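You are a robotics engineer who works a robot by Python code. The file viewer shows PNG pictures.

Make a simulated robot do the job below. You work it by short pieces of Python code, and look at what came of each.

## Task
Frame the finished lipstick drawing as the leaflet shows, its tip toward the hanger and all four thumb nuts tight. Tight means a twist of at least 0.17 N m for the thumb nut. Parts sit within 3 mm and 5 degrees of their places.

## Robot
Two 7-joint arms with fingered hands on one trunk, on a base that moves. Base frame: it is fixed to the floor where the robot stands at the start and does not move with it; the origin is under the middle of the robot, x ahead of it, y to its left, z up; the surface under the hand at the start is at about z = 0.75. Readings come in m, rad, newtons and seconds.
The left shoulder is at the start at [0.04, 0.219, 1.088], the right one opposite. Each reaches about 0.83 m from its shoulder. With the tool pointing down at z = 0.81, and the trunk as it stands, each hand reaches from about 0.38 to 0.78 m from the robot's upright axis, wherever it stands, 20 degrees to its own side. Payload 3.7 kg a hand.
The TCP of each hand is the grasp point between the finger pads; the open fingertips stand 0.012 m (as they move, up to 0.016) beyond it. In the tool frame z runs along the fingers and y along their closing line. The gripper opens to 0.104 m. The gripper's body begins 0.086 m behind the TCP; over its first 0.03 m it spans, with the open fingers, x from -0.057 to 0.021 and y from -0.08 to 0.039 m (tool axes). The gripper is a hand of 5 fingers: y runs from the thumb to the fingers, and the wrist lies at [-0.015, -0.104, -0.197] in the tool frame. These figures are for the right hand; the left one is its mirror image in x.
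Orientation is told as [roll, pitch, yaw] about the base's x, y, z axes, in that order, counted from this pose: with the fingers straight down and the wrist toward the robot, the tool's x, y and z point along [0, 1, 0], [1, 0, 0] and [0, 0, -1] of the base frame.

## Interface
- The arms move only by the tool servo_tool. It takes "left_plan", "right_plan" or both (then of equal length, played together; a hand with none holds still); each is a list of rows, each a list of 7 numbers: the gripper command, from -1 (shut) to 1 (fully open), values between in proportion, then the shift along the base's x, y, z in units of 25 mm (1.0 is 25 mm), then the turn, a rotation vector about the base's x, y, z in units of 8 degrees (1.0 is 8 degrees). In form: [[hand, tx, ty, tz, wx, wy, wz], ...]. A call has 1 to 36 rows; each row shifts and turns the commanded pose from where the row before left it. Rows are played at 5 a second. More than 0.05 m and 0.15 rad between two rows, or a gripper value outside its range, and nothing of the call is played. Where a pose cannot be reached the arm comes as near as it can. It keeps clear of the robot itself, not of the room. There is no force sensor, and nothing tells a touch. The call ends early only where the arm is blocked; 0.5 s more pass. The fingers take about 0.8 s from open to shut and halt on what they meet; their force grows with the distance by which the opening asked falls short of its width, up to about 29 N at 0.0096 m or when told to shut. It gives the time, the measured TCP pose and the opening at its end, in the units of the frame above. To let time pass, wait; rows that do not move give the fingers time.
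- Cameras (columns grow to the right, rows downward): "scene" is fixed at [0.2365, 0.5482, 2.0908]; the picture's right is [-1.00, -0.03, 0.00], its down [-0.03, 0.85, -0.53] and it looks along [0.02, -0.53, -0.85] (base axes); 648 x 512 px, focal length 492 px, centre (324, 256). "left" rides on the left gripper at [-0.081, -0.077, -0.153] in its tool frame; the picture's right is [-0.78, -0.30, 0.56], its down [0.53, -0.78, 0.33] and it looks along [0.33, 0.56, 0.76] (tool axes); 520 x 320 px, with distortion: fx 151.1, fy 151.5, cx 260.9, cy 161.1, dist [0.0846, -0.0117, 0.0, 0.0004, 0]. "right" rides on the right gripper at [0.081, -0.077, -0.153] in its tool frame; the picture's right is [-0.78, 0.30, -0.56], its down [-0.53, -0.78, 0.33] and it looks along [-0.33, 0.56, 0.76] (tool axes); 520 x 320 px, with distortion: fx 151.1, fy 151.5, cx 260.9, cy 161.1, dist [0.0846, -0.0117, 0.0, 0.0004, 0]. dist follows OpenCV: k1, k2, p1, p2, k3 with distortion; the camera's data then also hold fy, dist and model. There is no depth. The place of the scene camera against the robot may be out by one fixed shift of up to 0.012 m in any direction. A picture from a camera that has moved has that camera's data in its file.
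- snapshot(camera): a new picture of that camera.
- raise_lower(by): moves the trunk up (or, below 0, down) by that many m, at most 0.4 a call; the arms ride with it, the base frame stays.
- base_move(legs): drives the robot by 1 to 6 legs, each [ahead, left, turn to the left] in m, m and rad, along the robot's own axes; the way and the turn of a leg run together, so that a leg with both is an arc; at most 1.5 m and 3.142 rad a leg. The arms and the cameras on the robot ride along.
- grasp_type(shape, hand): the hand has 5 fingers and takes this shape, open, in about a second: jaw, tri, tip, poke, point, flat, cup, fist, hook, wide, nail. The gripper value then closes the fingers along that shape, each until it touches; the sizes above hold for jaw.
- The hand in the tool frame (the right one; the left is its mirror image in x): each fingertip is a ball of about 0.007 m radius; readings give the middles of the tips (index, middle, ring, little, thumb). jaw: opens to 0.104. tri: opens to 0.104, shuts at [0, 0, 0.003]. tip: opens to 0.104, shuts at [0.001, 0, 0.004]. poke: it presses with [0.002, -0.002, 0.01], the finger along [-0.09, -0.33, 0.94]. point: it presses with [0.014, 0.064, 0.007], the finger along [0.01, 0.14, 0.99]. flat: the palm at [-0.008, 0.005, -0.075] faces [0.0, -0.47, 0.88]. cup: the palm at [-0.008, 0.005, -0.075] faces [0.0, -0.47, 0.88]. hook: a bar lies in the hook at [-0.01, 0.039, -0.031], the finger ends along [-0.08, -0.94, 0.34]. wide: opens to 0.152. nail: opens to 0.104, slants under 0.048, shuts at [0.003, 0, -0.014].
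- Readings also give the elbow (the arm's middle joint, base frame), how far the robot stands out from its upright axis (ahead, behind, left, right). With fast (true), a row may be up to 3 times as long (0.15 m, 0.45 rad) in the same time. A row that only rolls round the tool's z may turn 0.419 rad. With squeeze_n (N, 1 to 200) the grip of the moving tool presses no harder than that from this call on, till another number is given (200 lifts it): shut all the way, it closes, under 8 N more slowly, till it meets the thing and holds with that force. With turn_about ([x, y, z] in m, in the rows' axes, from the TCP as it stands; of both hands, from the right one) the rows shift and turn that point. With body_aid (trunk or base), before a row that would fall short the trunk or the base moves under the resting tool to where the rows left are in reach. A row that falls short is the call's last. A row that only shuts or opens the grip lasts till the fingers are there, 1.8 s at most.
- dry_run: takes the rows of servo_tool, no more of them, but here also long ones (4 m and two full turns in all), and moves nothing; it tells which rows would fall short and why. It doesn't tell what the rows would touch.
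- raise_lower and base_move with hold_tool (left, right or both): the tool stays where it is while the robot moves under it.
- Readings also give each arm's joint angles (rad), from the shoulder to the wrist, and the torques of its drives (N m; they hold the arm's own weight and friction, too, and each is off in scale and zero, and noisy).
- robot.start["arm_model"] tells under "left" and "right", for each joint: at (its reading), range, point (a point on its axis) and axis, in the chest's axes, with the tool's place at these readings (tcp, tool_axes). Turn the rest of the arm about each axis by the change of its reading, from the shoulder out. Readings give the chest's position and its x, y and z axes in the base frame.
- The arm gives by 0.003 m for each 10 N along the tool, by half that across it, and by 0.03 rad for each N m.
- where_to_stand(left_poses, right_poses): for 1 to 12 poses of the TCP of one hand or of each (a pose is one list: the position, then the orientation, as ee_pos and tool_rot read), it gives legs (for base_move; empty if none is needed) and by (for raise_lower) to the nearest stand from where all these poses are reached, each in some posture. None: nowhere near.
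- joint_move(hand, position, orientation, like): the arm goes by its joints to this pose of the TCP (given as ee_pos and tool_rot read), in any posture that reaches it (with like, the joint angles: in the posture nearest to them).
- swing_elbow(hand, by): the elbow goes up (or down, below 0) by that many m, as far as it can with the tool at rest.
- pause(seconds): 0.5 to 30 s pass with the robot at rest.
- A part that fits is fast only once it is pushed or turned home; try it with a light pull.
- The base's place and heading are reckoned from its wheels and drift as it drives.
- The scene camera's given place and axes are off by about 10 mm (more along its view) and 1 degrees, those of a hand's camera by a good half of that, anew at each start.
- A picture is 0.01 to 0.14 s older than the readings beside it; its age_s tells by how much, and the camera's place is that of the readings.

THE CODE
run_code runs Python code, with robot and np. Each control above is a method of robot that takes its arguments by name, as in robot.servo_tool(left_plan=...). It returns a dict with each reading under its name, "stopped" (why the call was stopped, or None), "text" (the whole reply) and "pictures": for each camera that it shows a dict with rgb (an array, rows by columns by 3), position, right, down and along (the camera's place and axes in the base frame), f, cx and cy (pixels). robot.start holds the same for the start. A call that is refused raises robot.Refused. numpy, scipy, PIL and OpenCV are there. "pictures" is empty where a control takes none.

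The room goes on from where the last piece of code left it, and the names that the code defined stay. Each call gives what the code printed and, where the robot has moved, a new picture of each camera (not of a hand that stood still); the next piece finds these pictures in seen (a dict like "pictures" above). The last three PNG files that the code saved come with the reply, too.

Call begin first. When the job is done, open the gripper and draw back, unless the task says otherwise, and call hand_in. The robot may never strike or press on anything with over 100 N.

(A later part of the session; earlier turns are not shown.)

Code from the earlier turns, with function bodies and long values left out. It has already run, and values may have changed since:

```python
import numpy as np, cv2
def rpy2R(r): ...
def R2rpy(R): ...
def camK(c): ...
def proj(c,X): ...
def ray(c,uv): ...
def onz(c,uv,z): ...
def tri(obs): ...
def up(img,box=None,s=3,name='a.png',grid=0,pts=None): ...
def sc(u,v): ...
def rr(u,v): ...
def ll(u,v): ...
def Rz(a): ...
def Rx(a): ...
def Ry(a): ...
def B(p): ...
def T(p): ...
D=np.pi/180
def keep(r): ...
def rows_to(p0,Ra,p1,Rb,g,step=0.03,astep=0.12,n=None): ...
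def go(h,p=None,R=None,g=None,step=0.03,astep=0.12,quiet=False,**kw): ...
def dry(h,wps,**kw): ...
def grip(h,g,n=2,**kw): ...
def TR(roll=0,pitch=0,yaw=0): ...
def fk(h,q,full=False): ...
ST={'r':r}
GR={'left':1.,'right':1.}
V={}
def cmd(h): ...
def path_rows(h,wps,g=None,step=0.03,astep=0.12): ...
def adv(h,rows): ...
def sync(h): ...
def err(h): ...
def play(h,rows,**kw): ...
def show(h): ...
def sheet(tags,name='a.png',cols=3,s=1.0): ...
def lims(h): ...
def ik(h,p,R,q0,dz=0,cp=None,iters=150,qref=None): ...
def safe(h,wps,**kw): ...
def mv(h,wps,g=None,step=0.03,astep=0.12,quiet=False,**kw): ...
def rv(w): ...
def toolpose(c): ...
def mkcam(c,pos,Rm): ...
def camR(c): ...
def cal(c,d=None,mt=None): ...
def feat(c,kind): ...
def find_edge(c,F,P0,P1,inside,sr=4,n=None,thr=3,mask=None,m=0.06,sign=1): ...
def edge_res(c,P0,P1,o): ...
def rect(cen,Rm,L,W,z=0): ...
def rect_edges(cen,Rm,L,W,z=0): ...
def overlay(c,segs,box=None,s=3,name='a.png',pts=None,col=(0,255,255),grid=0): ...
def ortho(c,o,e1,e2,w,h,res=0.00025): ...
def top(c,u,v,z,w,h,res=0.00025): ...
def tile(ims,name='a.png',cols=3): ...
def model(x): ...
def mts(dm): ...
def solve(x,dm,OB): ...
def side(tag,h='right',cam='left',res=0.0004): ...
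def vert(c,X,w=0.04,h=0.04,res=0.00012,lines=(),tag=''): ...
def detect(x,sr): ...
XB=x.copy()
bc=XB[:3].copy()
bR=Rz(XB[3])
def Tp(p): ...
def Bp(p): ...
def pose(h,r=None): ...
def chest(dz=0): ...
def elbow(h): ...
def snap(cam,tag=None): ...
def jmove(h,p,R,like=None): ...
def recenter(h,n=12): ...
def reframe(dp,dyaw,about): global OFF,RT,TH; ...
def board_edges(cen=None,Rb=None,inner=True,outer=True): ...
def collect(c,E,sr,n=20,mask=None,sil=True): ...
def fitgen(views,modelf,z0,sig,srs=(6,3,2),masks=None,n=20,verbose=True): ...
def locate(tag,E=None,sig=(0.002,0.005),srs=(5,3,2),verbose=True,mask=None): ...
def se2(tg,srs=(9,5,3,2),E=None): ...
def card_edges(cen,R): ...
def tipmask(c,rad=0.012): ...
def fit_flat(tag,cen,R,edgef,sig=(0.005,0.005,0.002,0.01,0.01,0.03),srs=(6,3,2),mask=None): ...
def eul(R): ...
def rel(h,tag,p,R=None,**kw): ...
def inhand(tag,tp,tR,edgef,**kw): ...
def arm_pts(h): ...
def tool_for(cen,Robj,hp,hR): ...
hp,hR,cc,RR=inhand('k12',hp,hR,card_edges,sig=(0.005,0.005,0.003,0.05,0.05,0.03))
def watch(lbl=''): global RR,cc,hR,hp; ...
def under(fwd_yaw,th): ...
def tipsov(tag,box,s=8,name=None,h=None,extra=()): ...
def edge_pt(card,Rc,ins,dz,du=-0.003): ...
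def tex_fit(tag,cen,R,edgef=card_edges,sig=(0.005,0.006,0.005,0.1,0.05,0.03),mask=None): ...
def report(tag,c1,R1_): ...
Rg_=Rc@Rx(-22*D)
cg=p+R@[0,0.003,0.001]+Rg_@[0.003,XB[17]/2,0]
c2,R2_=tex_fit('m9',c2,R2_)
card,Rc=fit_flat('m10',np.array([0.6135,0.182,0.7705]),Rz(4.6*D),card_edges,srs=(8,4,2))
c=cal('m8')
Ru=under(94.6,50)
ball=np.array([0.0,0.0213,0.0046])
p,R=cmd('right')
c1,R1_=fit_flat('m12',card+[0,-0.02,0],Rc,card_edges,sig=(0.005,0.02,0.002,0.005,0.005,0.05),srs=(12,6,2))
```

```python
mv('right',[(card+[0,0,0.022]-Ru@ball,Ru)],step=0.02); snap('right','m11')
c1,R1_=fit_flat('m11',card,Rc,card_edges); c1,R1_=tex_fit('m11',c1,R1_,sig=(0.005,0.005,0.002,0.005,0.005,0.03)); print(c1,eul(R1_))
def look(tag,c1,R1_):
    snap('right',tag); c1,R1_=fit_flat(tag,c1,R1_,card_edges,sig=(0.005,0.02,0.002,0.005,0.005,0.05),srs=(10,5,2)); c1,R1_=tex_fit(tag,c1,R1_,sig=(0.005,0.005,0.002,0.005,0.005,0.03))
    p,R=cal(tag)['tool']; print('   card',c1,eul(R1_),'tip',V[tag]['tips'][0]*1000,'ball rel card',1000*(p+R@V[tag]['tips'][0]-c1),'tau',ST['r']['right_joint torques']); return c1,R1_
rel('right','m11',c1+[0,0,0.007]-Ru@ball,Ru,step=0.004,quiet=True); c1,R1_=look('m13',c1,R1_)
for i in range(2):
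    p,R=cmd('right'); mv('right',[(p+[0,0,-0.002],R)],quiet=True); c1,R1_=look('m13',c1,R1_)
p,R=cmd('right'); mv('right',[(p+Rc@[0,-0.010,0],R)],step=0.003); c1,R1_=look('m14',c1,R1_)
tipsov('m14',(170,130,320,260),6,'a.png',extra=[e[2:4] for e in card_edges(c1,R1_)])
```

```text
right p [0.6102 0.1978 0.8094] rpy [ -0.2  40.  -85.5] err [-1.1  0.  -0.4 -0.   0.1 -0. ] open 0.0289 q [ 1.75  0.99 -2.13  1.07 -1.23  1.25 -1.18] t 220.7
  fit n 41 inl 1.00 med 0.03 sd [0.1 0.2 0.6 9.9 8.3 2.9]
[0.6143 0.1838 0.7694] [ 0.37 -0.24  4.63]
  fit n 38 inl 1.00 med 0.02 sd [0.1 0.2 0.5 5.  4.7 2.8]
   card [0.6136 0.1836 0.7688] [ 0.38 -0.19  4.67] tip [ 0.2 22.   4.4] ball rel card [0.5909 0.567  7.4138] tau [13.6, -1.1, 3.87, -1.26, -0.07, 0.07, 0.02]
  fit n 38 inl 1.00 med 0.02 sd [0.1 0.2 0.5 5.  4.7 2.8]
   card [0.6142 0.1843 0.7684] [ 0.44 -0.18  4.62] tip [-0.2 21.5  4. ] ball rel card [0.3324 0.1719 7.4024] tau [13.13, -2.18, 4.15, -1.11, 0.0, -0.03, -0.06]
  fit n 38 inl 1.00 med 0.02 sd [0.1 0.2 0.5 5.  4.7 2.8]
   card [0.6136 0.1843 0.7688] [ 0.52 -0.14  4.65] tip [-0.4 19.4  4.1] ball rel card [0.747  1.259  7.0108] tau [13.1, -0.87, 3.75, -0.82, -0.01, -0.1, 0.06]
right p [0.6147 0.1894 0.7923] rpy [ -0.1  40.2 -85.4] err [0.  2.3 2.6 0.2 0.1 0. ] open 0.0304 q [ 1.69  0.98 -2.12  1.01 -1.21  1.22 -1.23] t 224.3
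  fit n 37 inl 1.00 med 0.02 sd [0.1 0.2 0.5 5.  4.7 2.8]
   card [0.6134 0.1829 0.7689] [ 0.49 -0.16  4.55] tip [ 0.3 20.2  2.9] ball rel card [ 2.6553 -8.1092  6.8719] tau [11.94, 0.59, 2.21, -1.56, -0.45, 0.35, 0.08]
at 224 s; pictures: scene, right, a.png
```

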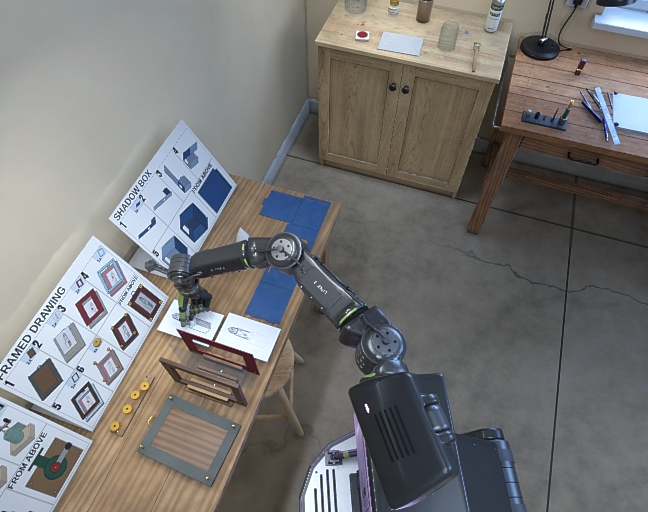

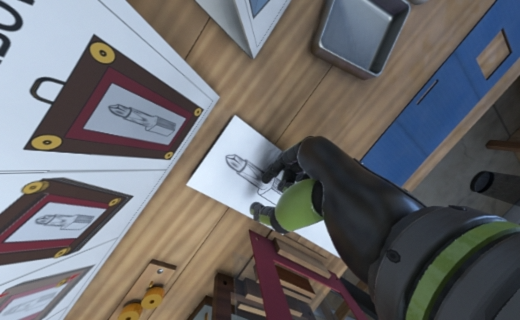

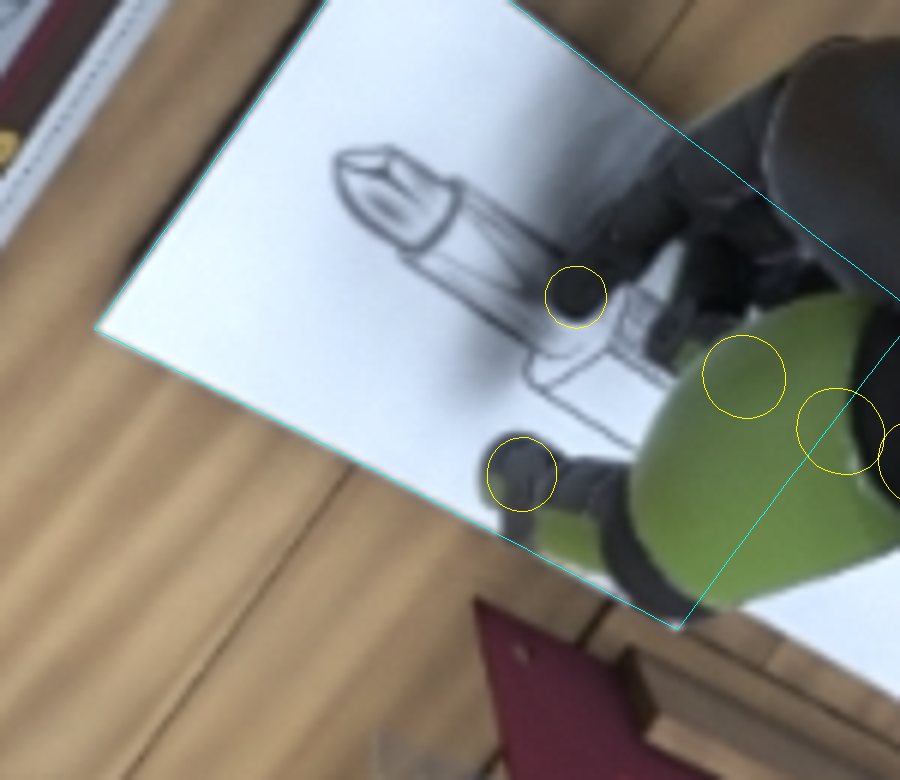

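```python
p,R=cmd('right'); mv('right',[(p+[0,-0.005,0.03],R),(p+[0,-0.08,0.12],R),([0.52,0.08,1.08],under(80,45))])
q,e1_,e2_,el=ik('right',[0.50,0.08,1.10],TR(0,0,70),[2.06,1.44,-1.16,1.42,1.86,-1.89,-0.39]); print(q,e1_,e2_)
jmove('right',[0.50,0.08,1.10],TR(0,0,70),like=q)
keep(robot.grasp_type(shape='wide',hand='right')); GR['right']=0.6
card,Rc=np.array([0.6135,0.1865,0.7703]),Rz(4.55*D); Rg=Rc@TR(0,0,90)
mv('right',[(card+[-0.002,-0.01,0.22],Rg),(card+[-0.002,-0.003,0.16],Rg)]); snap('right','k15')
c1,R1_=fit_flat('k15',card,Rc,card_edges); print(c1,eul(R1_))
```

```text
right p [0.5208 0.0807 1.079 ] rpy [  -0.3   44.9 -100.1] err [ 0.8  0.7 -1.  -0.   0.2  0.1] open 0.0307 q [ 2.44  1.34 -1.95  1.3  -1.39  2.   -0.93] t 227.5
[ 1.9245  1.4208 -1.2374  1.2984  1.9253 -1.7827 -0.6899] 5.661048867003676e-16 4.838672869178511e-16
right p [0.5    0.0798 1.1006] rpy [ 0.  -0.2 70. ] err [-0.  -0.2  0.6  0.2 -0.1  0. ] open 0.0307 q [ 2.    1.42 -1.31  1.28  1.94 -1.79 -0.7 ] t 233.6
right p [0.6107 0.1846 0.9265] rpy [ 0.3 -0.1 94.3] err [-0.8  1.1 -3.8  0.   0.3 -0.2] open 0.1188 q [ 1.58  0.97 -1.37  0.7   2.06 -1.61 -1.4 ] t 236.9
  fit n 60 inl 1.00 med 0.02 sd [0.1 0.2 0.8 9.3 6.5 2.5]
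[0.6117 0.1864 0.7722] [ 0.16 -0.04  4.7 ]
at 237 s; pictures: scene, right
```

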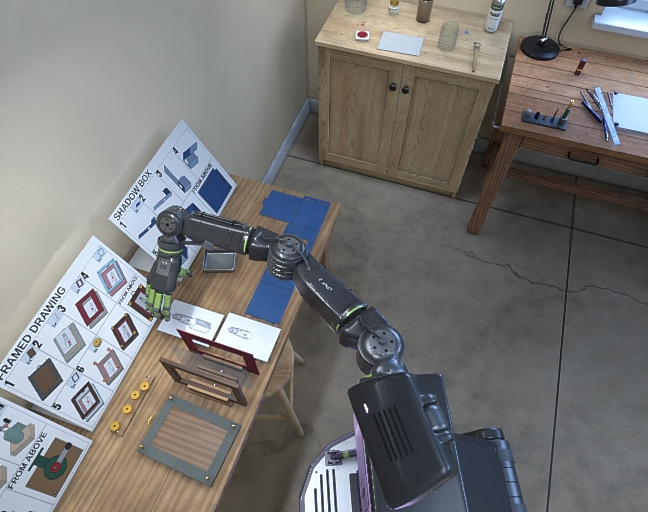

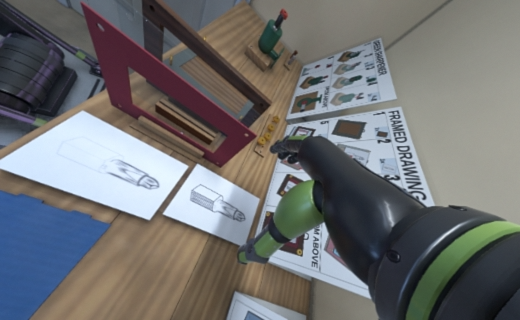

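```python
mv('right',[(card+[-0.003,0,0.025],Rg)],step=0.025); snap('right','k8')
c1,R1_=fit_flat('k8',card,Rc,card_edges); print(c1,eul(R1_))
rel('right','k8',c1+Rc@[-0.004,0,-0.003],Rg,step=0.008); snap('right','k9')
c2,R2_=fit_flat('k9',c1,Rc,card_edges); p,R=cal('k9')['tool']; hp,hR=R.T@(c2-p),R.T@R2_; print(hp,eul(R2_))
play('right',[[0.48,0,0,0,0,0,0]]*2,squeeze_n=2); play('right',[[0.30,0,0,0,0,0,0]]*3,squeeze_n=2); watch('shut')
p,R=cmd('right'); mv('right',[(p+[0.0,-0.026,0.0],R)],step=0.004,quiet=True); watch('moved')
play('right',[[0.6,0,0,0,0,0,0]]*2)
p,R=cmd('right'); mv('right',[(p+[0.0,0,0.06],R)],step=0.015); snap('right','k14')
card,Rc=fit_flat('k14',np.array([cc[0],cc[1],0.7702]),Rz(eul(RR)[2]*D),card_edges,srs=(8,4,2)); print(card,eul(Rc))
mv('right',[([0.58,0.15,0.98],TR(0,0,90)),([0.50,0.08,1.10],TR(0,0,70))],step=0.04)
keep(robot.grasp_type(shape='tip',hand='right')); GR['right']=-0.45
jmove('right',[0.52,0.08,1.08],under(80,45),like=[2.44,1.34,-1.95,1.3,-1.39,2.0,-0.93])
yc=eul(Rc)[2]; Ru=under(90+yc,32); Rc=Rz(yc*D)
mv('right',[(edge_pt(card,Rc,-0.02,0.15,0),Ru),(edge_pt(card,Rc,-0.025,0.012,0)-Ru@ball,Ru)]); snap('right','m15'); print(V['m15']['tips']*1000)
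c1,R1_=fit_flat('m15',card+[0,-0.003,0],Rc,card_edges,sig=(0.005,0.005,0.002,0.005,0.005,0.03)); c1,R1_=tex_fit('m15',c1,R1_,sig=(0.005,0.005,0.002,0.005,0.005,0.03)); print(c1,eul(R1_))
```

```text
right p [0.611  0.1865 0.7956] rpy [ 0.3 -0.1 94.3] err [ 0.5 -0.   0.3  0.1  0.4 -0.2] open 0.1188 q [ 1.33  0.93 -1.44  0.64  2.19 -1.4  -1.58] t 238.6
  fit n 40 inl 1.00 med 0.02 sd [0.1 0.2 0.9 9.4 8.2 2.1]
[0.6117 0.187  0.7709] [0.05 0.1  4.76]
right p [0.6086 0.1859 0.766 ] rpy [ 0.1 -0.1 94.7] err [ 1.2 -0.8 -1.7  0.1  0.2  0.1] open 0.1188 q [ 1.27  0.91 -1.42  0.61  2.2  -1.36 -1.63] t 240.1
  fit n 41 inl 1.00 med 0.03 sd [0.1 0.1 0.3 7.6 5.3 1.7]
[-0.0042 -0.0003 -0.0048] [-0.04  0.18  4.54]
shut t 242.6 n 41 hp [-3.9 -0.2 -5. ] rot [-0.65  0.48 -0.11] z 0.7720 open 0.1058 y [ 58.3  59.3  56.5  53.9 -61.4] z [  1.7   2.8   0.  -17.2   1.3]
moved t 244.5 n 41 hp [-3.8 -0.2 -4.2] rot [-0.3   0.47 -0.28] z 0.7719 open 0.1058 y [ 58.3  59.3  56.5  53.9 -61.4] z [  1.7   2.8   0.  -17.2   1.3]
right p [0.6071 0.1596 0.8272] rpy [ 0.1  0.1 94.6] err [-0.4 -1.1 -0.5 -0.   0.2 -0. ] open 0.1218 q [ 1.37  1.   -1.38  0.68  2.13 -1.47 -1.57] t 247.2
  fit n 49 inl 1.00 med 0.03 sd [0.1 0.2 0.8 9.3 6.7 2.8]
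[0.6113 0.1612 0.7705] [0.01 0.13 4.5 ]
right p [0.504  0.0803 1.1018] rpy [ 0.1 -0.2 70.1] err [4.  0.3 1.8 0.3 0.  0.1] open 0.1218 q [ 1.93  1.4  -1.22  1.26  1.92 -1.81 -0.7 ] t 249.6
right p [0.52   0.0803 1.0801] rpy [  -0.2   45.  -100.1] err [-0.   0.3  0.1  0.1  0.1 -0. ] open 0.0941 q [ 2.45  1.34 -1.95  1.3  -1.39  2.01 -0.93] t 256.9
right p [0.6158 0.0907 0.8011] rpy [ -0.1  58.  -85.5] err [-0.9 -0.5 -1.9  0.   0.1  0.1] open 0.0285 q [ 1.5   1.09 -1.95  0.61 -0.85  1.36 -1.79] t 260.0
[[  0.9  21.    4.6]
 [ -9.8  -4.2 -48.2]
 [-24.8  -6.3 -54.3]
 [-37.1  -8.1 -61.1]
 [ -0.1 -22.2   2.8]]
  fit n 50 inl 1.00 med 0.03 sd [0.1 0.7 0.8 4.6 3.8 3. ]
[0.614  0.1582 0.7714] [0.32 0.06 4.42]
at 260 s; pictures: scene, right
```

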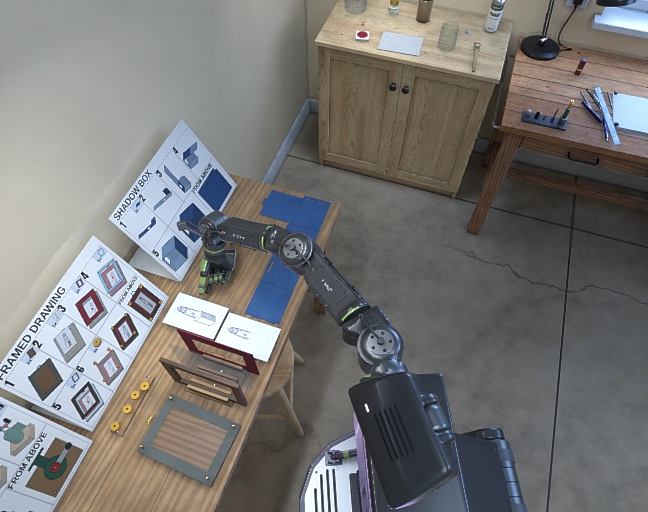

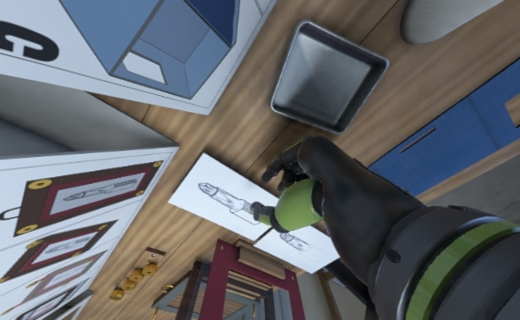

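```python
ball=np.array([0.0,0.0212,0.0046])
def look(tag,c1,R1_,free=False):
    sg=(0.005,0.02,0.002,0.005,0.005,0.05) if not free else (0.005,0.01,0.01,0.2,0.1,0.1)
    snap('right',tag); c1,R1_=fit_flat(tag,c1,R1_,card_edges,sig=sg,srs=(10,5,2)); c1,R1_=tex_fit(tag,c1,R1_,sig=sg)
    p,R=cal(tag)['tool']; print('   card',c1,eul(R1_),'tips rel edge',np.round([1000*R1_.T@(p+R@tp-edge_pt(c1,R1_,0,0,0)) for tp in V[tag]['tips'][[0,4]]],1).tolist(),'tip',V[tag]['tips'][0]*1000); return c1,R1_
rel('right','m15',edge_pt(c1,Rc,-0.016,-0.004,0)-Ru@ball,Ru,step=0.008,quiet=True); c1,R1_=look('m16',c1,R1_)
rel('right','m16',edge_pt(c1,Rc,-0.012,-0.011,0)-Ru@ball,Ru,step=0.004); c1,R1_=look('m17',c1,R1_)
p,R=cmd('right'); mv('right',[(p+Rc@[0,0.016,0],R)],step=0.004); c1,R1_=look('m18',c1,R1_)
p,R=cmd('right'); mv('right',[(p+Rc@[0,0.010,0],R)],step=0.004); c1,R1_=look('m19',c1,R1_)
tipsov('m19',(150,120,330,270),6,'a.png',extra=[e[2:4] for e in card_edges(c1,R1_)])
```

```text
fit n 47 inl 1.00 med 0.02 sd [0.1 0.7 0.8 4.7 3.7 2.9]
   card [0.6137 0.1578 0.7713] [0.49 0.11 4.41] tips rel edge [[1.5, -14.5, -3.0], [0.4, 7.2, 34.4]] tip [ 0.9 21.   4.6]
right p [0.6201 0.1    0.7818] rpy [ -0.2  58.  -85.6] err [1.5 0.1 0.3 0.1 0.2 0.2] open 0.0285 q [ 1.44  1.04 -1.93  0.56 -0.83  1.34 -1.81] t 262.0
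  fit n 46 inl 1.00 med 0.02 sd [0.1 0.7 0.8 4.7 3.8 2.9]
   card [0.6136 0.158  0.7691] [0.45 0.13 4.4 ] tips rel edge [[2.3, -13.0, -7.2], [1.2, 8.6, 30.3]] tip [ 0.9 21.   4.6]
right p [0.6162 0.1164 0.7821] rpy [ -0.3  57.9 -85.6] err [-1.2  0.6  0.6 -0.1  0.2  0.3] open 0.0285 q [ 1.47  1.06 -1.94  0.66 -0.85  1.3  -1.74] t 263.1
  fit n 46 inl 1.00 med 0.02 sd [0.1 0.6 0.7 4.7 3.9 2.8]
   card [0.6127 0.1608 0.7697] [0.32 0.17 4.54] tips rel edge [[1.4, 0.5, -7.9], [0.3, 22.2, 29.6]] tip [ 0.9 21.   4.6]
right p [0.6159 0.1255 0.7819] rpy [ -0.1  58.  -85.5] err [-0.7 -0.3  0.4  0.1  0.1  0.2] open 0.0285 q [ 1.48  1.06 -1.94  0.69 -0.86  1.28 -1.71] t 264.0
  fit n 46 inl 1.00 med 0.03 sd [0.1 0.6 0.7 4.7 3.8 2.8]
   card [0.6118 0.1699 0.7698] [0.44 0.17 4.94] tips rel edge [[1.5, 0.8, -7.9], [0.6, 22.5, 29.5]] tip [ 0.9 21.   4.6]
at 264 s; pictures: scene, right, a.png
```

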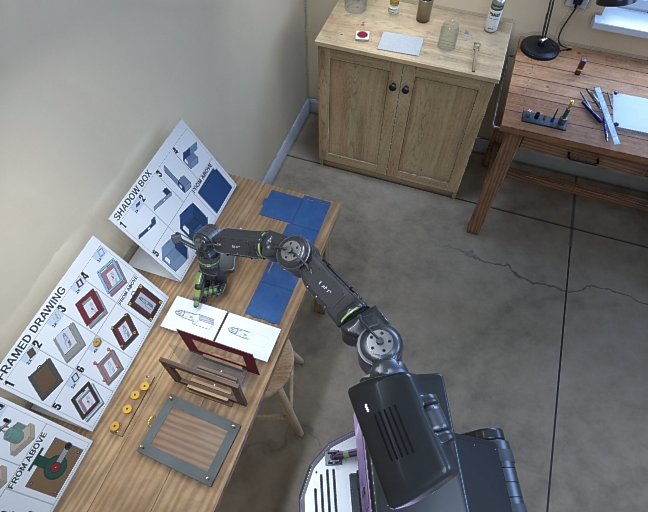

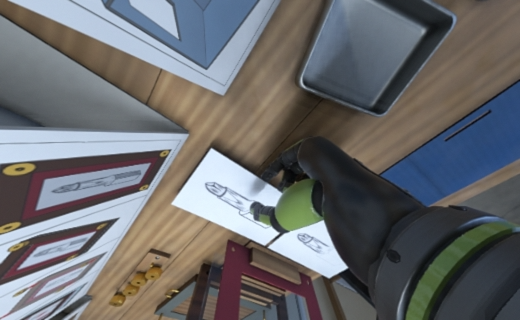

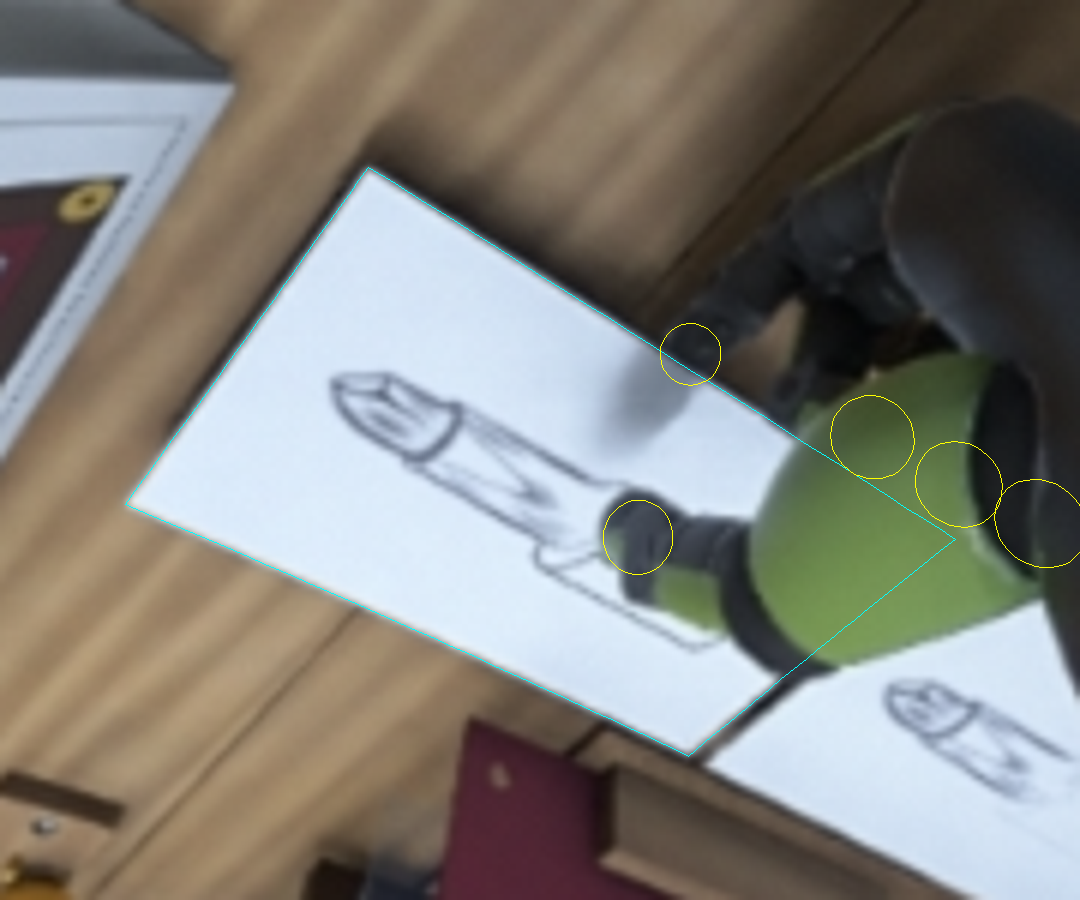

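```python
p,R=cmd('right'); mv('right',[(p+[0,0,-0.003],R)],step=0.002); c1,R1_=look('m20',c1,R1_); print(ST['r']['right_joint torques'])
for i in range(2):
    p,R=cmd('right'); mv('right',[(p+Rc@[0,0.004,0],R)],step=0.002); c1,R1_=look('m21',c1,R1_); print(ST['r']['right_joint torques'])
tipsov('m21',(150,120,330,270),6,'a.png',extra=[e[2:4] for e in card_edges(c1,R1_)])
```

```text
right p [0.6161 0.126  0.7786] rpy [ -0.2  58.  -85.6] err [-0.5  0.2  0.1  0.1  0.2  0.2] open 0.0285 q [ 1.46  1.06 -1.93  0.68 -0.86  1.28 -1.72] t 264.7
  fit n 46 inl 1.00 med 0.03 sd [0.1 0.6 0.7 4.7 3.8 2.8]
   card [0.6121 0.1708 0.7696] [0.5  0.1  5.06] tips rel edge [[1.1, 0.2, -10.8], [0.3, 21.9, 26.6]] tip [ 0.9 21.   4.6]
[12.59, 1.51, 3.75, -1.99, 0.28, 0.05, 0.01]
right p [0.6159 0.1294 0.7788] rpy [ -0.2  58.  -85.5] err [-0.4 -0.3  0.3  0.1  0.2  0.3] open 0.0285 q [ 1.47  1.06 -1.94  0.71 -0.87  1.27 -1.7 ] t 265.4
  fit n 46 inl 0.98 med 0.03 sd [0.1 0.5 0.7 4.7 3.8 2.8]
   card [0.6122 0.1708 0.7694] [0.61 0.16 5.07] tips rel edge [[1.1, 4.0, -10.5], [0.2, 25.7, 26.9]] tip [ 0.9 21.   4.6]
[13.08, 2.87, 3.4, -1.43, 0.24, -0.03, 0.08]
right p [0.6157 0.1338 0.7786] rpy [ -0.2  57.9 -85.5] err [-0.3  0.   0.1 -0.1  0.1  0.2] open 0.0281 q [ 1.47  1.06 -1.94  0.72 -0.87  1.26 -1.69] t 266.2
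  fit n 45 inl 1.00 med 0.02 sd [0.1 0.5 0.7 4.7 3.9 2.8]
   card [0.6121 0.1708 0.7695] [0.55 0.15 5.14] tips rel edge [[1.3, 8.1, -10.7], [0.4, 29.9, 26.6]] tip [ 0.9 21.   4.6]
[13.67, 2.29, 3.08, -1.76, 0.21, 0.02, 0.01]
at 266 s; pictures: scene, right, a.png
```

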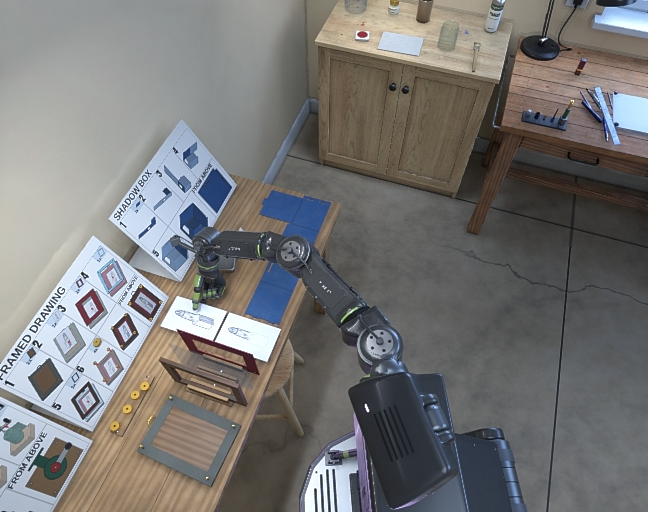

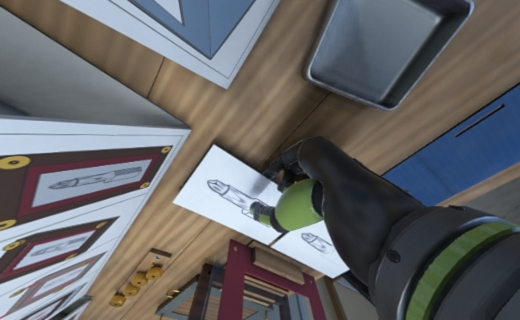

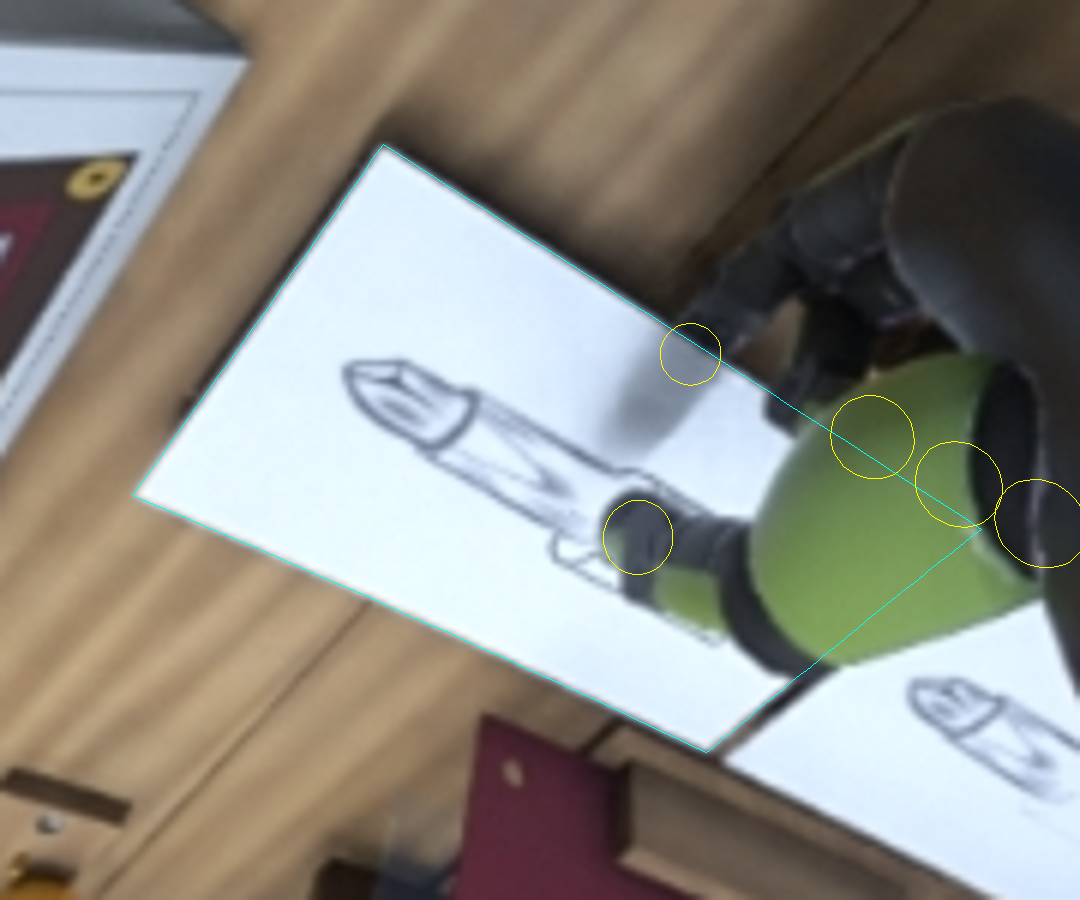

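```python
p,R=cmd('right'); mv('right',[(p+Rc@[0,0.003,0],R)],step=0.002); c1,R1_=look('m21',c1,R1_)
a=np.array([0,0.014,0.006]); p,R=cmd('right'); A0=p+R@a; wps=[]
for s in np.linspace(0,1,5)[1:]:
    Rr_=Rc@Rx(10*D*s)@Rc.T@R; wps.append((A0+Rc@[0,0.001*s,0.013*s]-Rr_@a,Rr_))
mv('right',wps); c1,R1_=look('m22',c1+[0,0,0.003],Rc@Rx(-6*D),free=True)
play('right',[[g,0,0,0,0,0,0] for g in (-0.55,-0.65,-0.75,-0.85,-1,-1,-1)],squeeze_n=8); show('right')
c1,R1_=look('m23',c1+[0,0.005,0.006],Rc@Rx(-17*D),free=True)
tipsov('m23',(150,120,330,270),6,'a.png',extra=[e[2:4] for e in card_edges(c1,R1_)])
```

```text
right p [0.6154 0.1362 0.7793] rpy [ -0.1  57.9 -85.4] err [-0.4 -0.5  0.8 -0.1  0.1  0.3] open 0.0281 q [ 1.48  1.07 -1.94  0.74 -0.88  1.26 -1.68] t 267.0
  fit n 45 inl 1.00 med 0.03 sd [0.1 0.5 0.7 4.8 3.9 2.7]
   card [0.6129 0.1703 0.7694] [0.5  0.06 5.12] tips rel edge [[0.5, 11.3, -10.4], [-0.3, 33.1, 27.0]] tip [ 0.9 21.   4.6]
right p [0.6143 0.1355 0.7911] rpy [ -0.5  68.  -86. ] err [-1.6  0.4 -0.6 -0.   0.2 -0. ] open 0.0281 q [ 1.38  1.04 -1.84  0.56 -0.7   1.37 -1.83] t 268.8
  fit n 46 inl 1.00 med 0.02 sd [ 0.8  6.7  7.  36.1  5.5  3.2]
   card [0.6119 0.1706 0.7736] [-6.5   0.02  5.03] tips rel edge [[0.9, 14.2, -7.8], [0.1, 24.0, 34.3]] tip [ 0.9 21.   4.6]
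right p [0.6145 0.1355 0.7912] rpy [ -0.3  68.  -86. ] err [-1.4  0.4 -0.5 -0.   0.2 -0.1] open 0.0 q [ 1.38  1.04 -1.84  0.56 -0.7   1.37 -1.83] t 272.6
  fit n 43 inl 1.00 med 0.03 sd [ 0.9  7.3  6.5 21.7  4.6  3.2]
   card [0.611  0.1798 0.7792] [-15.68  -1.89   5.66] tips rel edge [[1.7, 9.4, -4.4], [0.5, 8.6, 6.4]] tip [1.6 3.7 3.5]
at 273 s; pictures: scene, right, a.png
```

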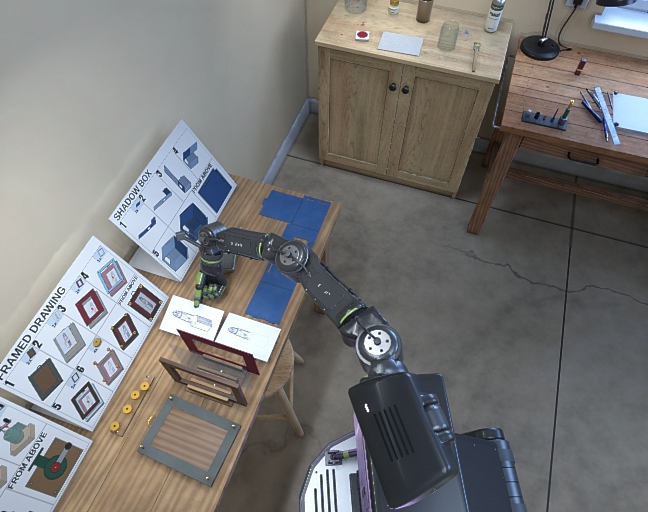

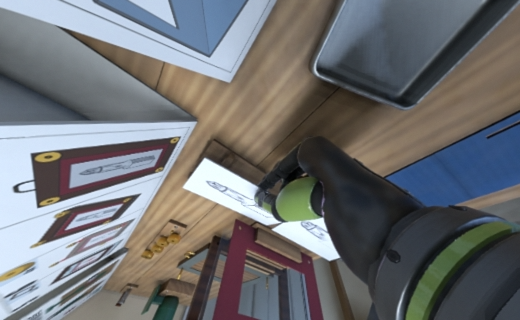

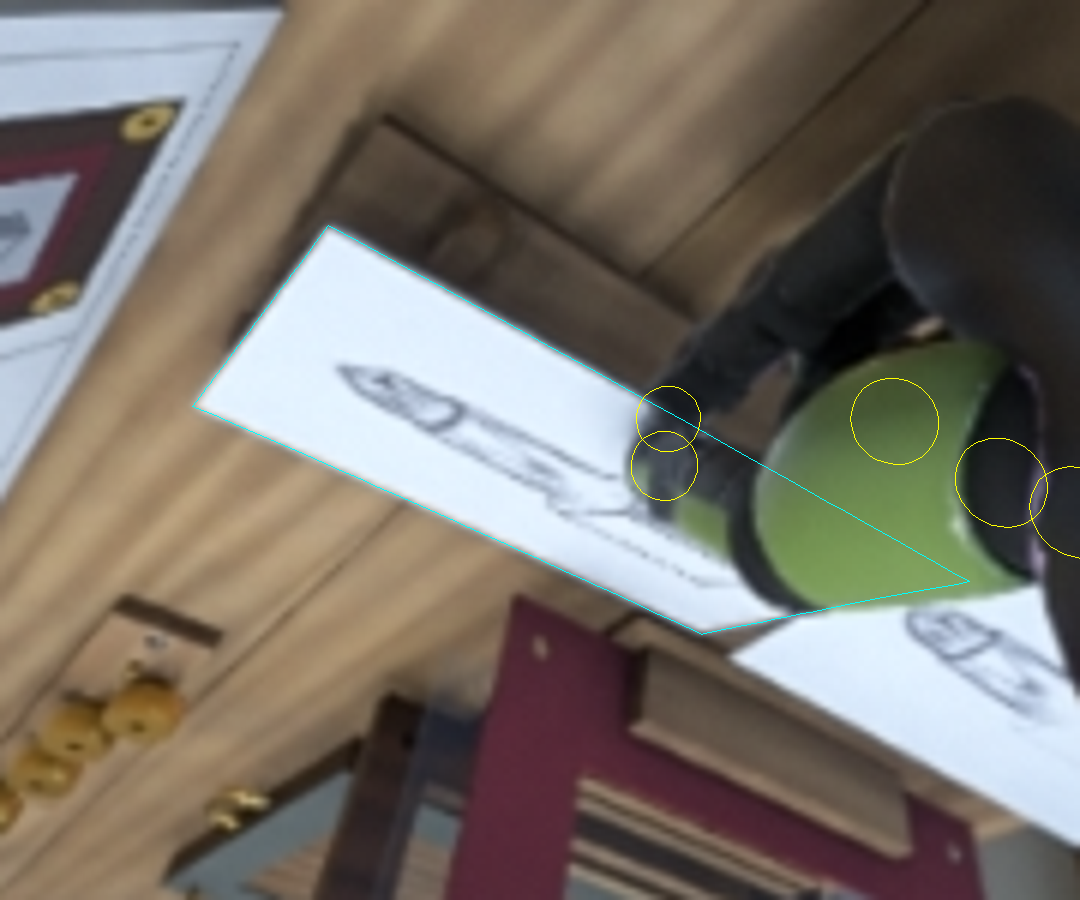

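```python
def hold(tag='m24'):
    global hp,hR
    p0,R0t=cal(snap('right',tag))['tool']
    cc,RR=fit_flat(tag,p0+R0t@hp,R0t@hR,card_edges,sig=(0.005,0.01,0.01,0.2,0.1,0.1),srs=(8,4,2)); cc,RR=tex_fit(tag,cc,RR,sig=(0.005,0.01,0.01,0.2,0.1,0.1))
    hp,hR=R0t.T@(cc-p0),R0t.T@RR
    print('   t',ST['r']['time_s'],'card',cc,eul(RR),'hp',np.round(hp*1000,1),'tips rel edge',np.round([1000*RR.T@(p0+R0t@tp-edge_pt(cc,RR,0,0,0)) for tp in V[tag]['tips'][[0,4]]],1).tolist()); return cc,RR
p,R=cal('m23')['tool']; hp,hR=R.T@(c1-p),R.T@R1_
for dz in (0.008,0.012):
    p,R=cmd('right'); mv('right',[(p+[0,-0.002,dz],R)],step=0.004,quiet=True); cc,RR=hold()
keep(robot.pause(seconds=2)); cc,RR=hold()
p,R=cmd('right'); mv('right',[(p+[0,-0.02,0.0],R),(p+[0,-0.005,0.005],R)],step=0.02,quiet=True); cc,RR=hold()
tipsov('m24',(150,120,330,270),6,'a.png',extra=[e[2:4] for e in card_edges(cc,RR)])
```

```text
fit n 44 inl 0.98 med 0.03 sd [ 0.9  7.4  6.4 19.3  4.5  3.2]
   t 273.5 card [0.6106 0.1786 0.785 ] [-17.13  -4.78   7.3 ] hp [-1.5 -3.7 47.4] tips rel edge [[1.7, 8.2, -3.7], [1.1, 7.2, 7.1]]
  fit n 44 inl 0.98 med 0.03 sd [ 0.9  7.4  6.4 19.5  4.6  3.1]
   t 274.6 card [0.6106 0.1773 0.7961] [-16.87  -4.78   7.08] hp [-1.4 -3.4 48.8] tips rel edge [[1.8, 6.8, -3.1], [1.2, 5.8, 7.8]]
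  fit n 44 inl 1.00 med 0.03 sd [ 0.9  7.4  6.4 19.2  4.4  3.1]
   t 276.6 card [0.611  0.1776 0.7955] [-17.52  -4.18   6.73] hp [-1.1 -2.9 49.2] tips rel edge [[1.6, 6.6, -3.0], [1.1, 6.9, 7.1]]
  fit n 45 inl 1.00 med 0.03 sd [ 0.9  7.4  6.5 18.7  4.3  3.1]
   t 277.4 card [0.6114 0.1735 0.8007] [-18.18  -4.04   6.8 ] hp [-1.1 -2.4 49.1] tips rel edge [[1.6, 6.6, -3.1], [1.0, 6.9, 7.0]]
at 277 s; pictures: scene, right, a.png
```

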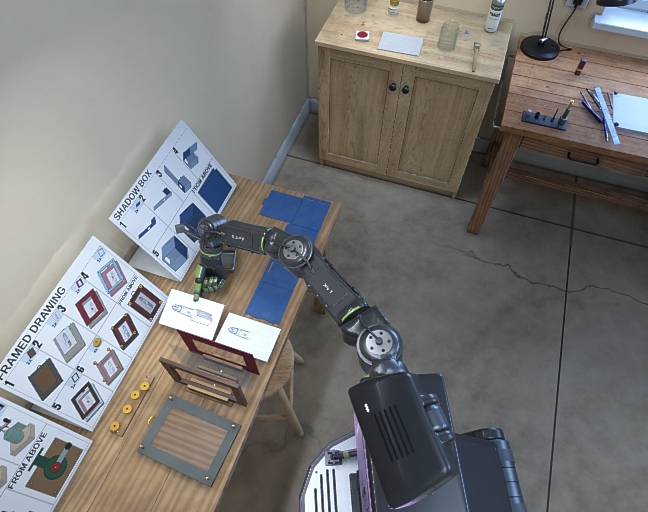

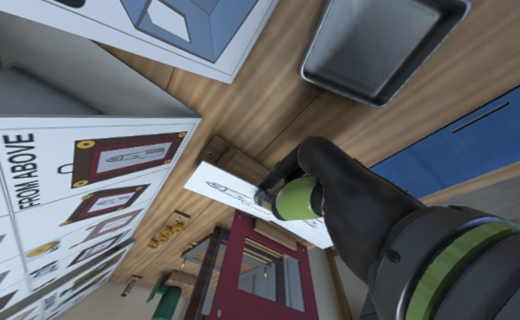

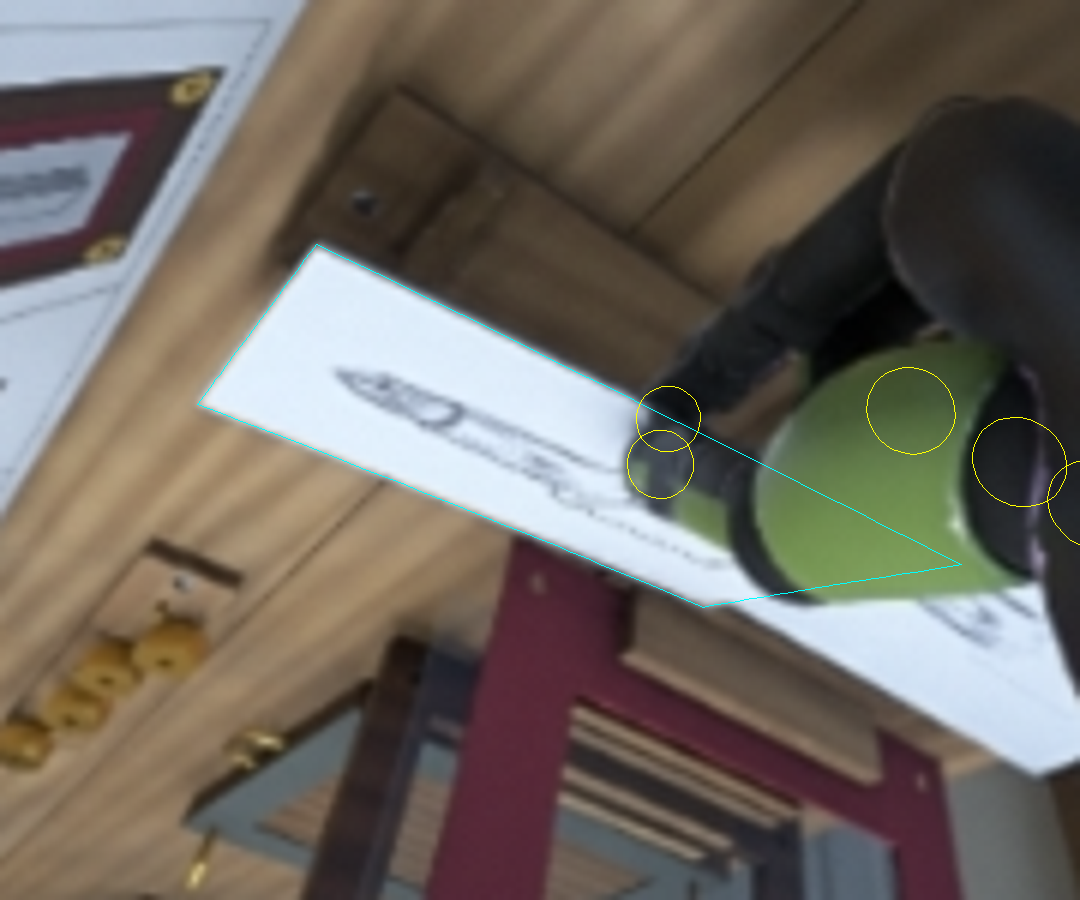

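```python
def card_at(inc,dz,dv=0.0,du=0.0):
    """card with its left edge at the pocket's left wall, tilted by inc"""
    Rk=bR@Rx(-inc*D); le=bc+bR@[du,XB[7]/2-0.0012+dv,dz]
    return le-Rk@[0,XB[17]/2,0],Rk
p,R=cmd('right')
p1,R1=tool_for(*card_at(35,0.19),hp,hR)
mv('right',[(p+[-0.005,-0.01,0.08],R),([0.585,0.11,1.01],R)],step=0.02,astep=0.05); cc,RR=hold()
mv('right',[(p1,R1)],step=0.02,astep=0.05); cc,RR=hold()
p1,R1=tool_for(*card_at(42,0.06),hp,hR)
mv('right',[(p1,R1)],step=0.015,astep=0.04); cc,RR=hold('m25'); snap('left','m25l'); print(elbow('right'))
up(V['m25l']['rgb'],(240,0,520,280),4,'a.png')
```

```text
right p [0.5851 0.1092 1.0115] rpy [ -0.5  68.  -85.9] err [ 0.1 -0.8  1.5 -0.   0.2  0.2] open 0.0 q [ 2.    1.23 -1.86  0.84 -1.    1.74 -1.49] t 280.1
  fit n 45 inl 1.00 med 0.04 sd [ 0.9  7.4  6.4 18.4  4.3  3.2]
   t 280.1 card [0.5801 0.1585 0.9924] [-18.11  -4.15   6.74] hp [-1.1 -1.4 52.4] tips rel edge [[1.8, 3.5, -1.8], [1.3, 3.7, 8.4]]
right p [0.4437 0.4375 1.0152] rpy [ -4.9  51.2 -96.6] err [ 0.4 -0.  -0.1  0.3 -0.1 -0.1] open 0.0 q [ 2.14  0.82 -1.92  1.69 -1.08  1.38 -0.25] t 284.7
  fit n 44 inl 1.00 med 0.04 sd [ 0.5  5.4  8.2 20.1  5.5  3.5]
   t 284.7 card [0.4433 0.4763 0.9891] [-32.78  -3.22   2.14] hp [-0.5 -3.9 46.6] tips rel edge [[1.2, 9.0, -4.1], [1.2, 8.7, 7.5]]
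right p [0.4417 0.4495 0.8941] rpy [ -7.4  41.7 -99.9] err [-1.3  2.2  0.7  0.3  0.  -0.1] open 0.0 q [ 1.96  0.7  -2.03  1.66 -1.18  1.28 -0.18] t 286.9
  fit n 44 inl 1.00 med 0.03 sd [ 0.8  4.   8.9 20.   5.6  3.6]
   t 286.9 card [0.4422 0.4814 0.8641] [-42.01  -0.14   0.81] hp [-0.1 -4.6 44.1] tips rel edge [[0.8, 11.4, -5.2], [0.8, 11.1, 6.4]]
[0.3568 0.1199 1.1711]
at 287 s; pictures: scene, right, a.png
```

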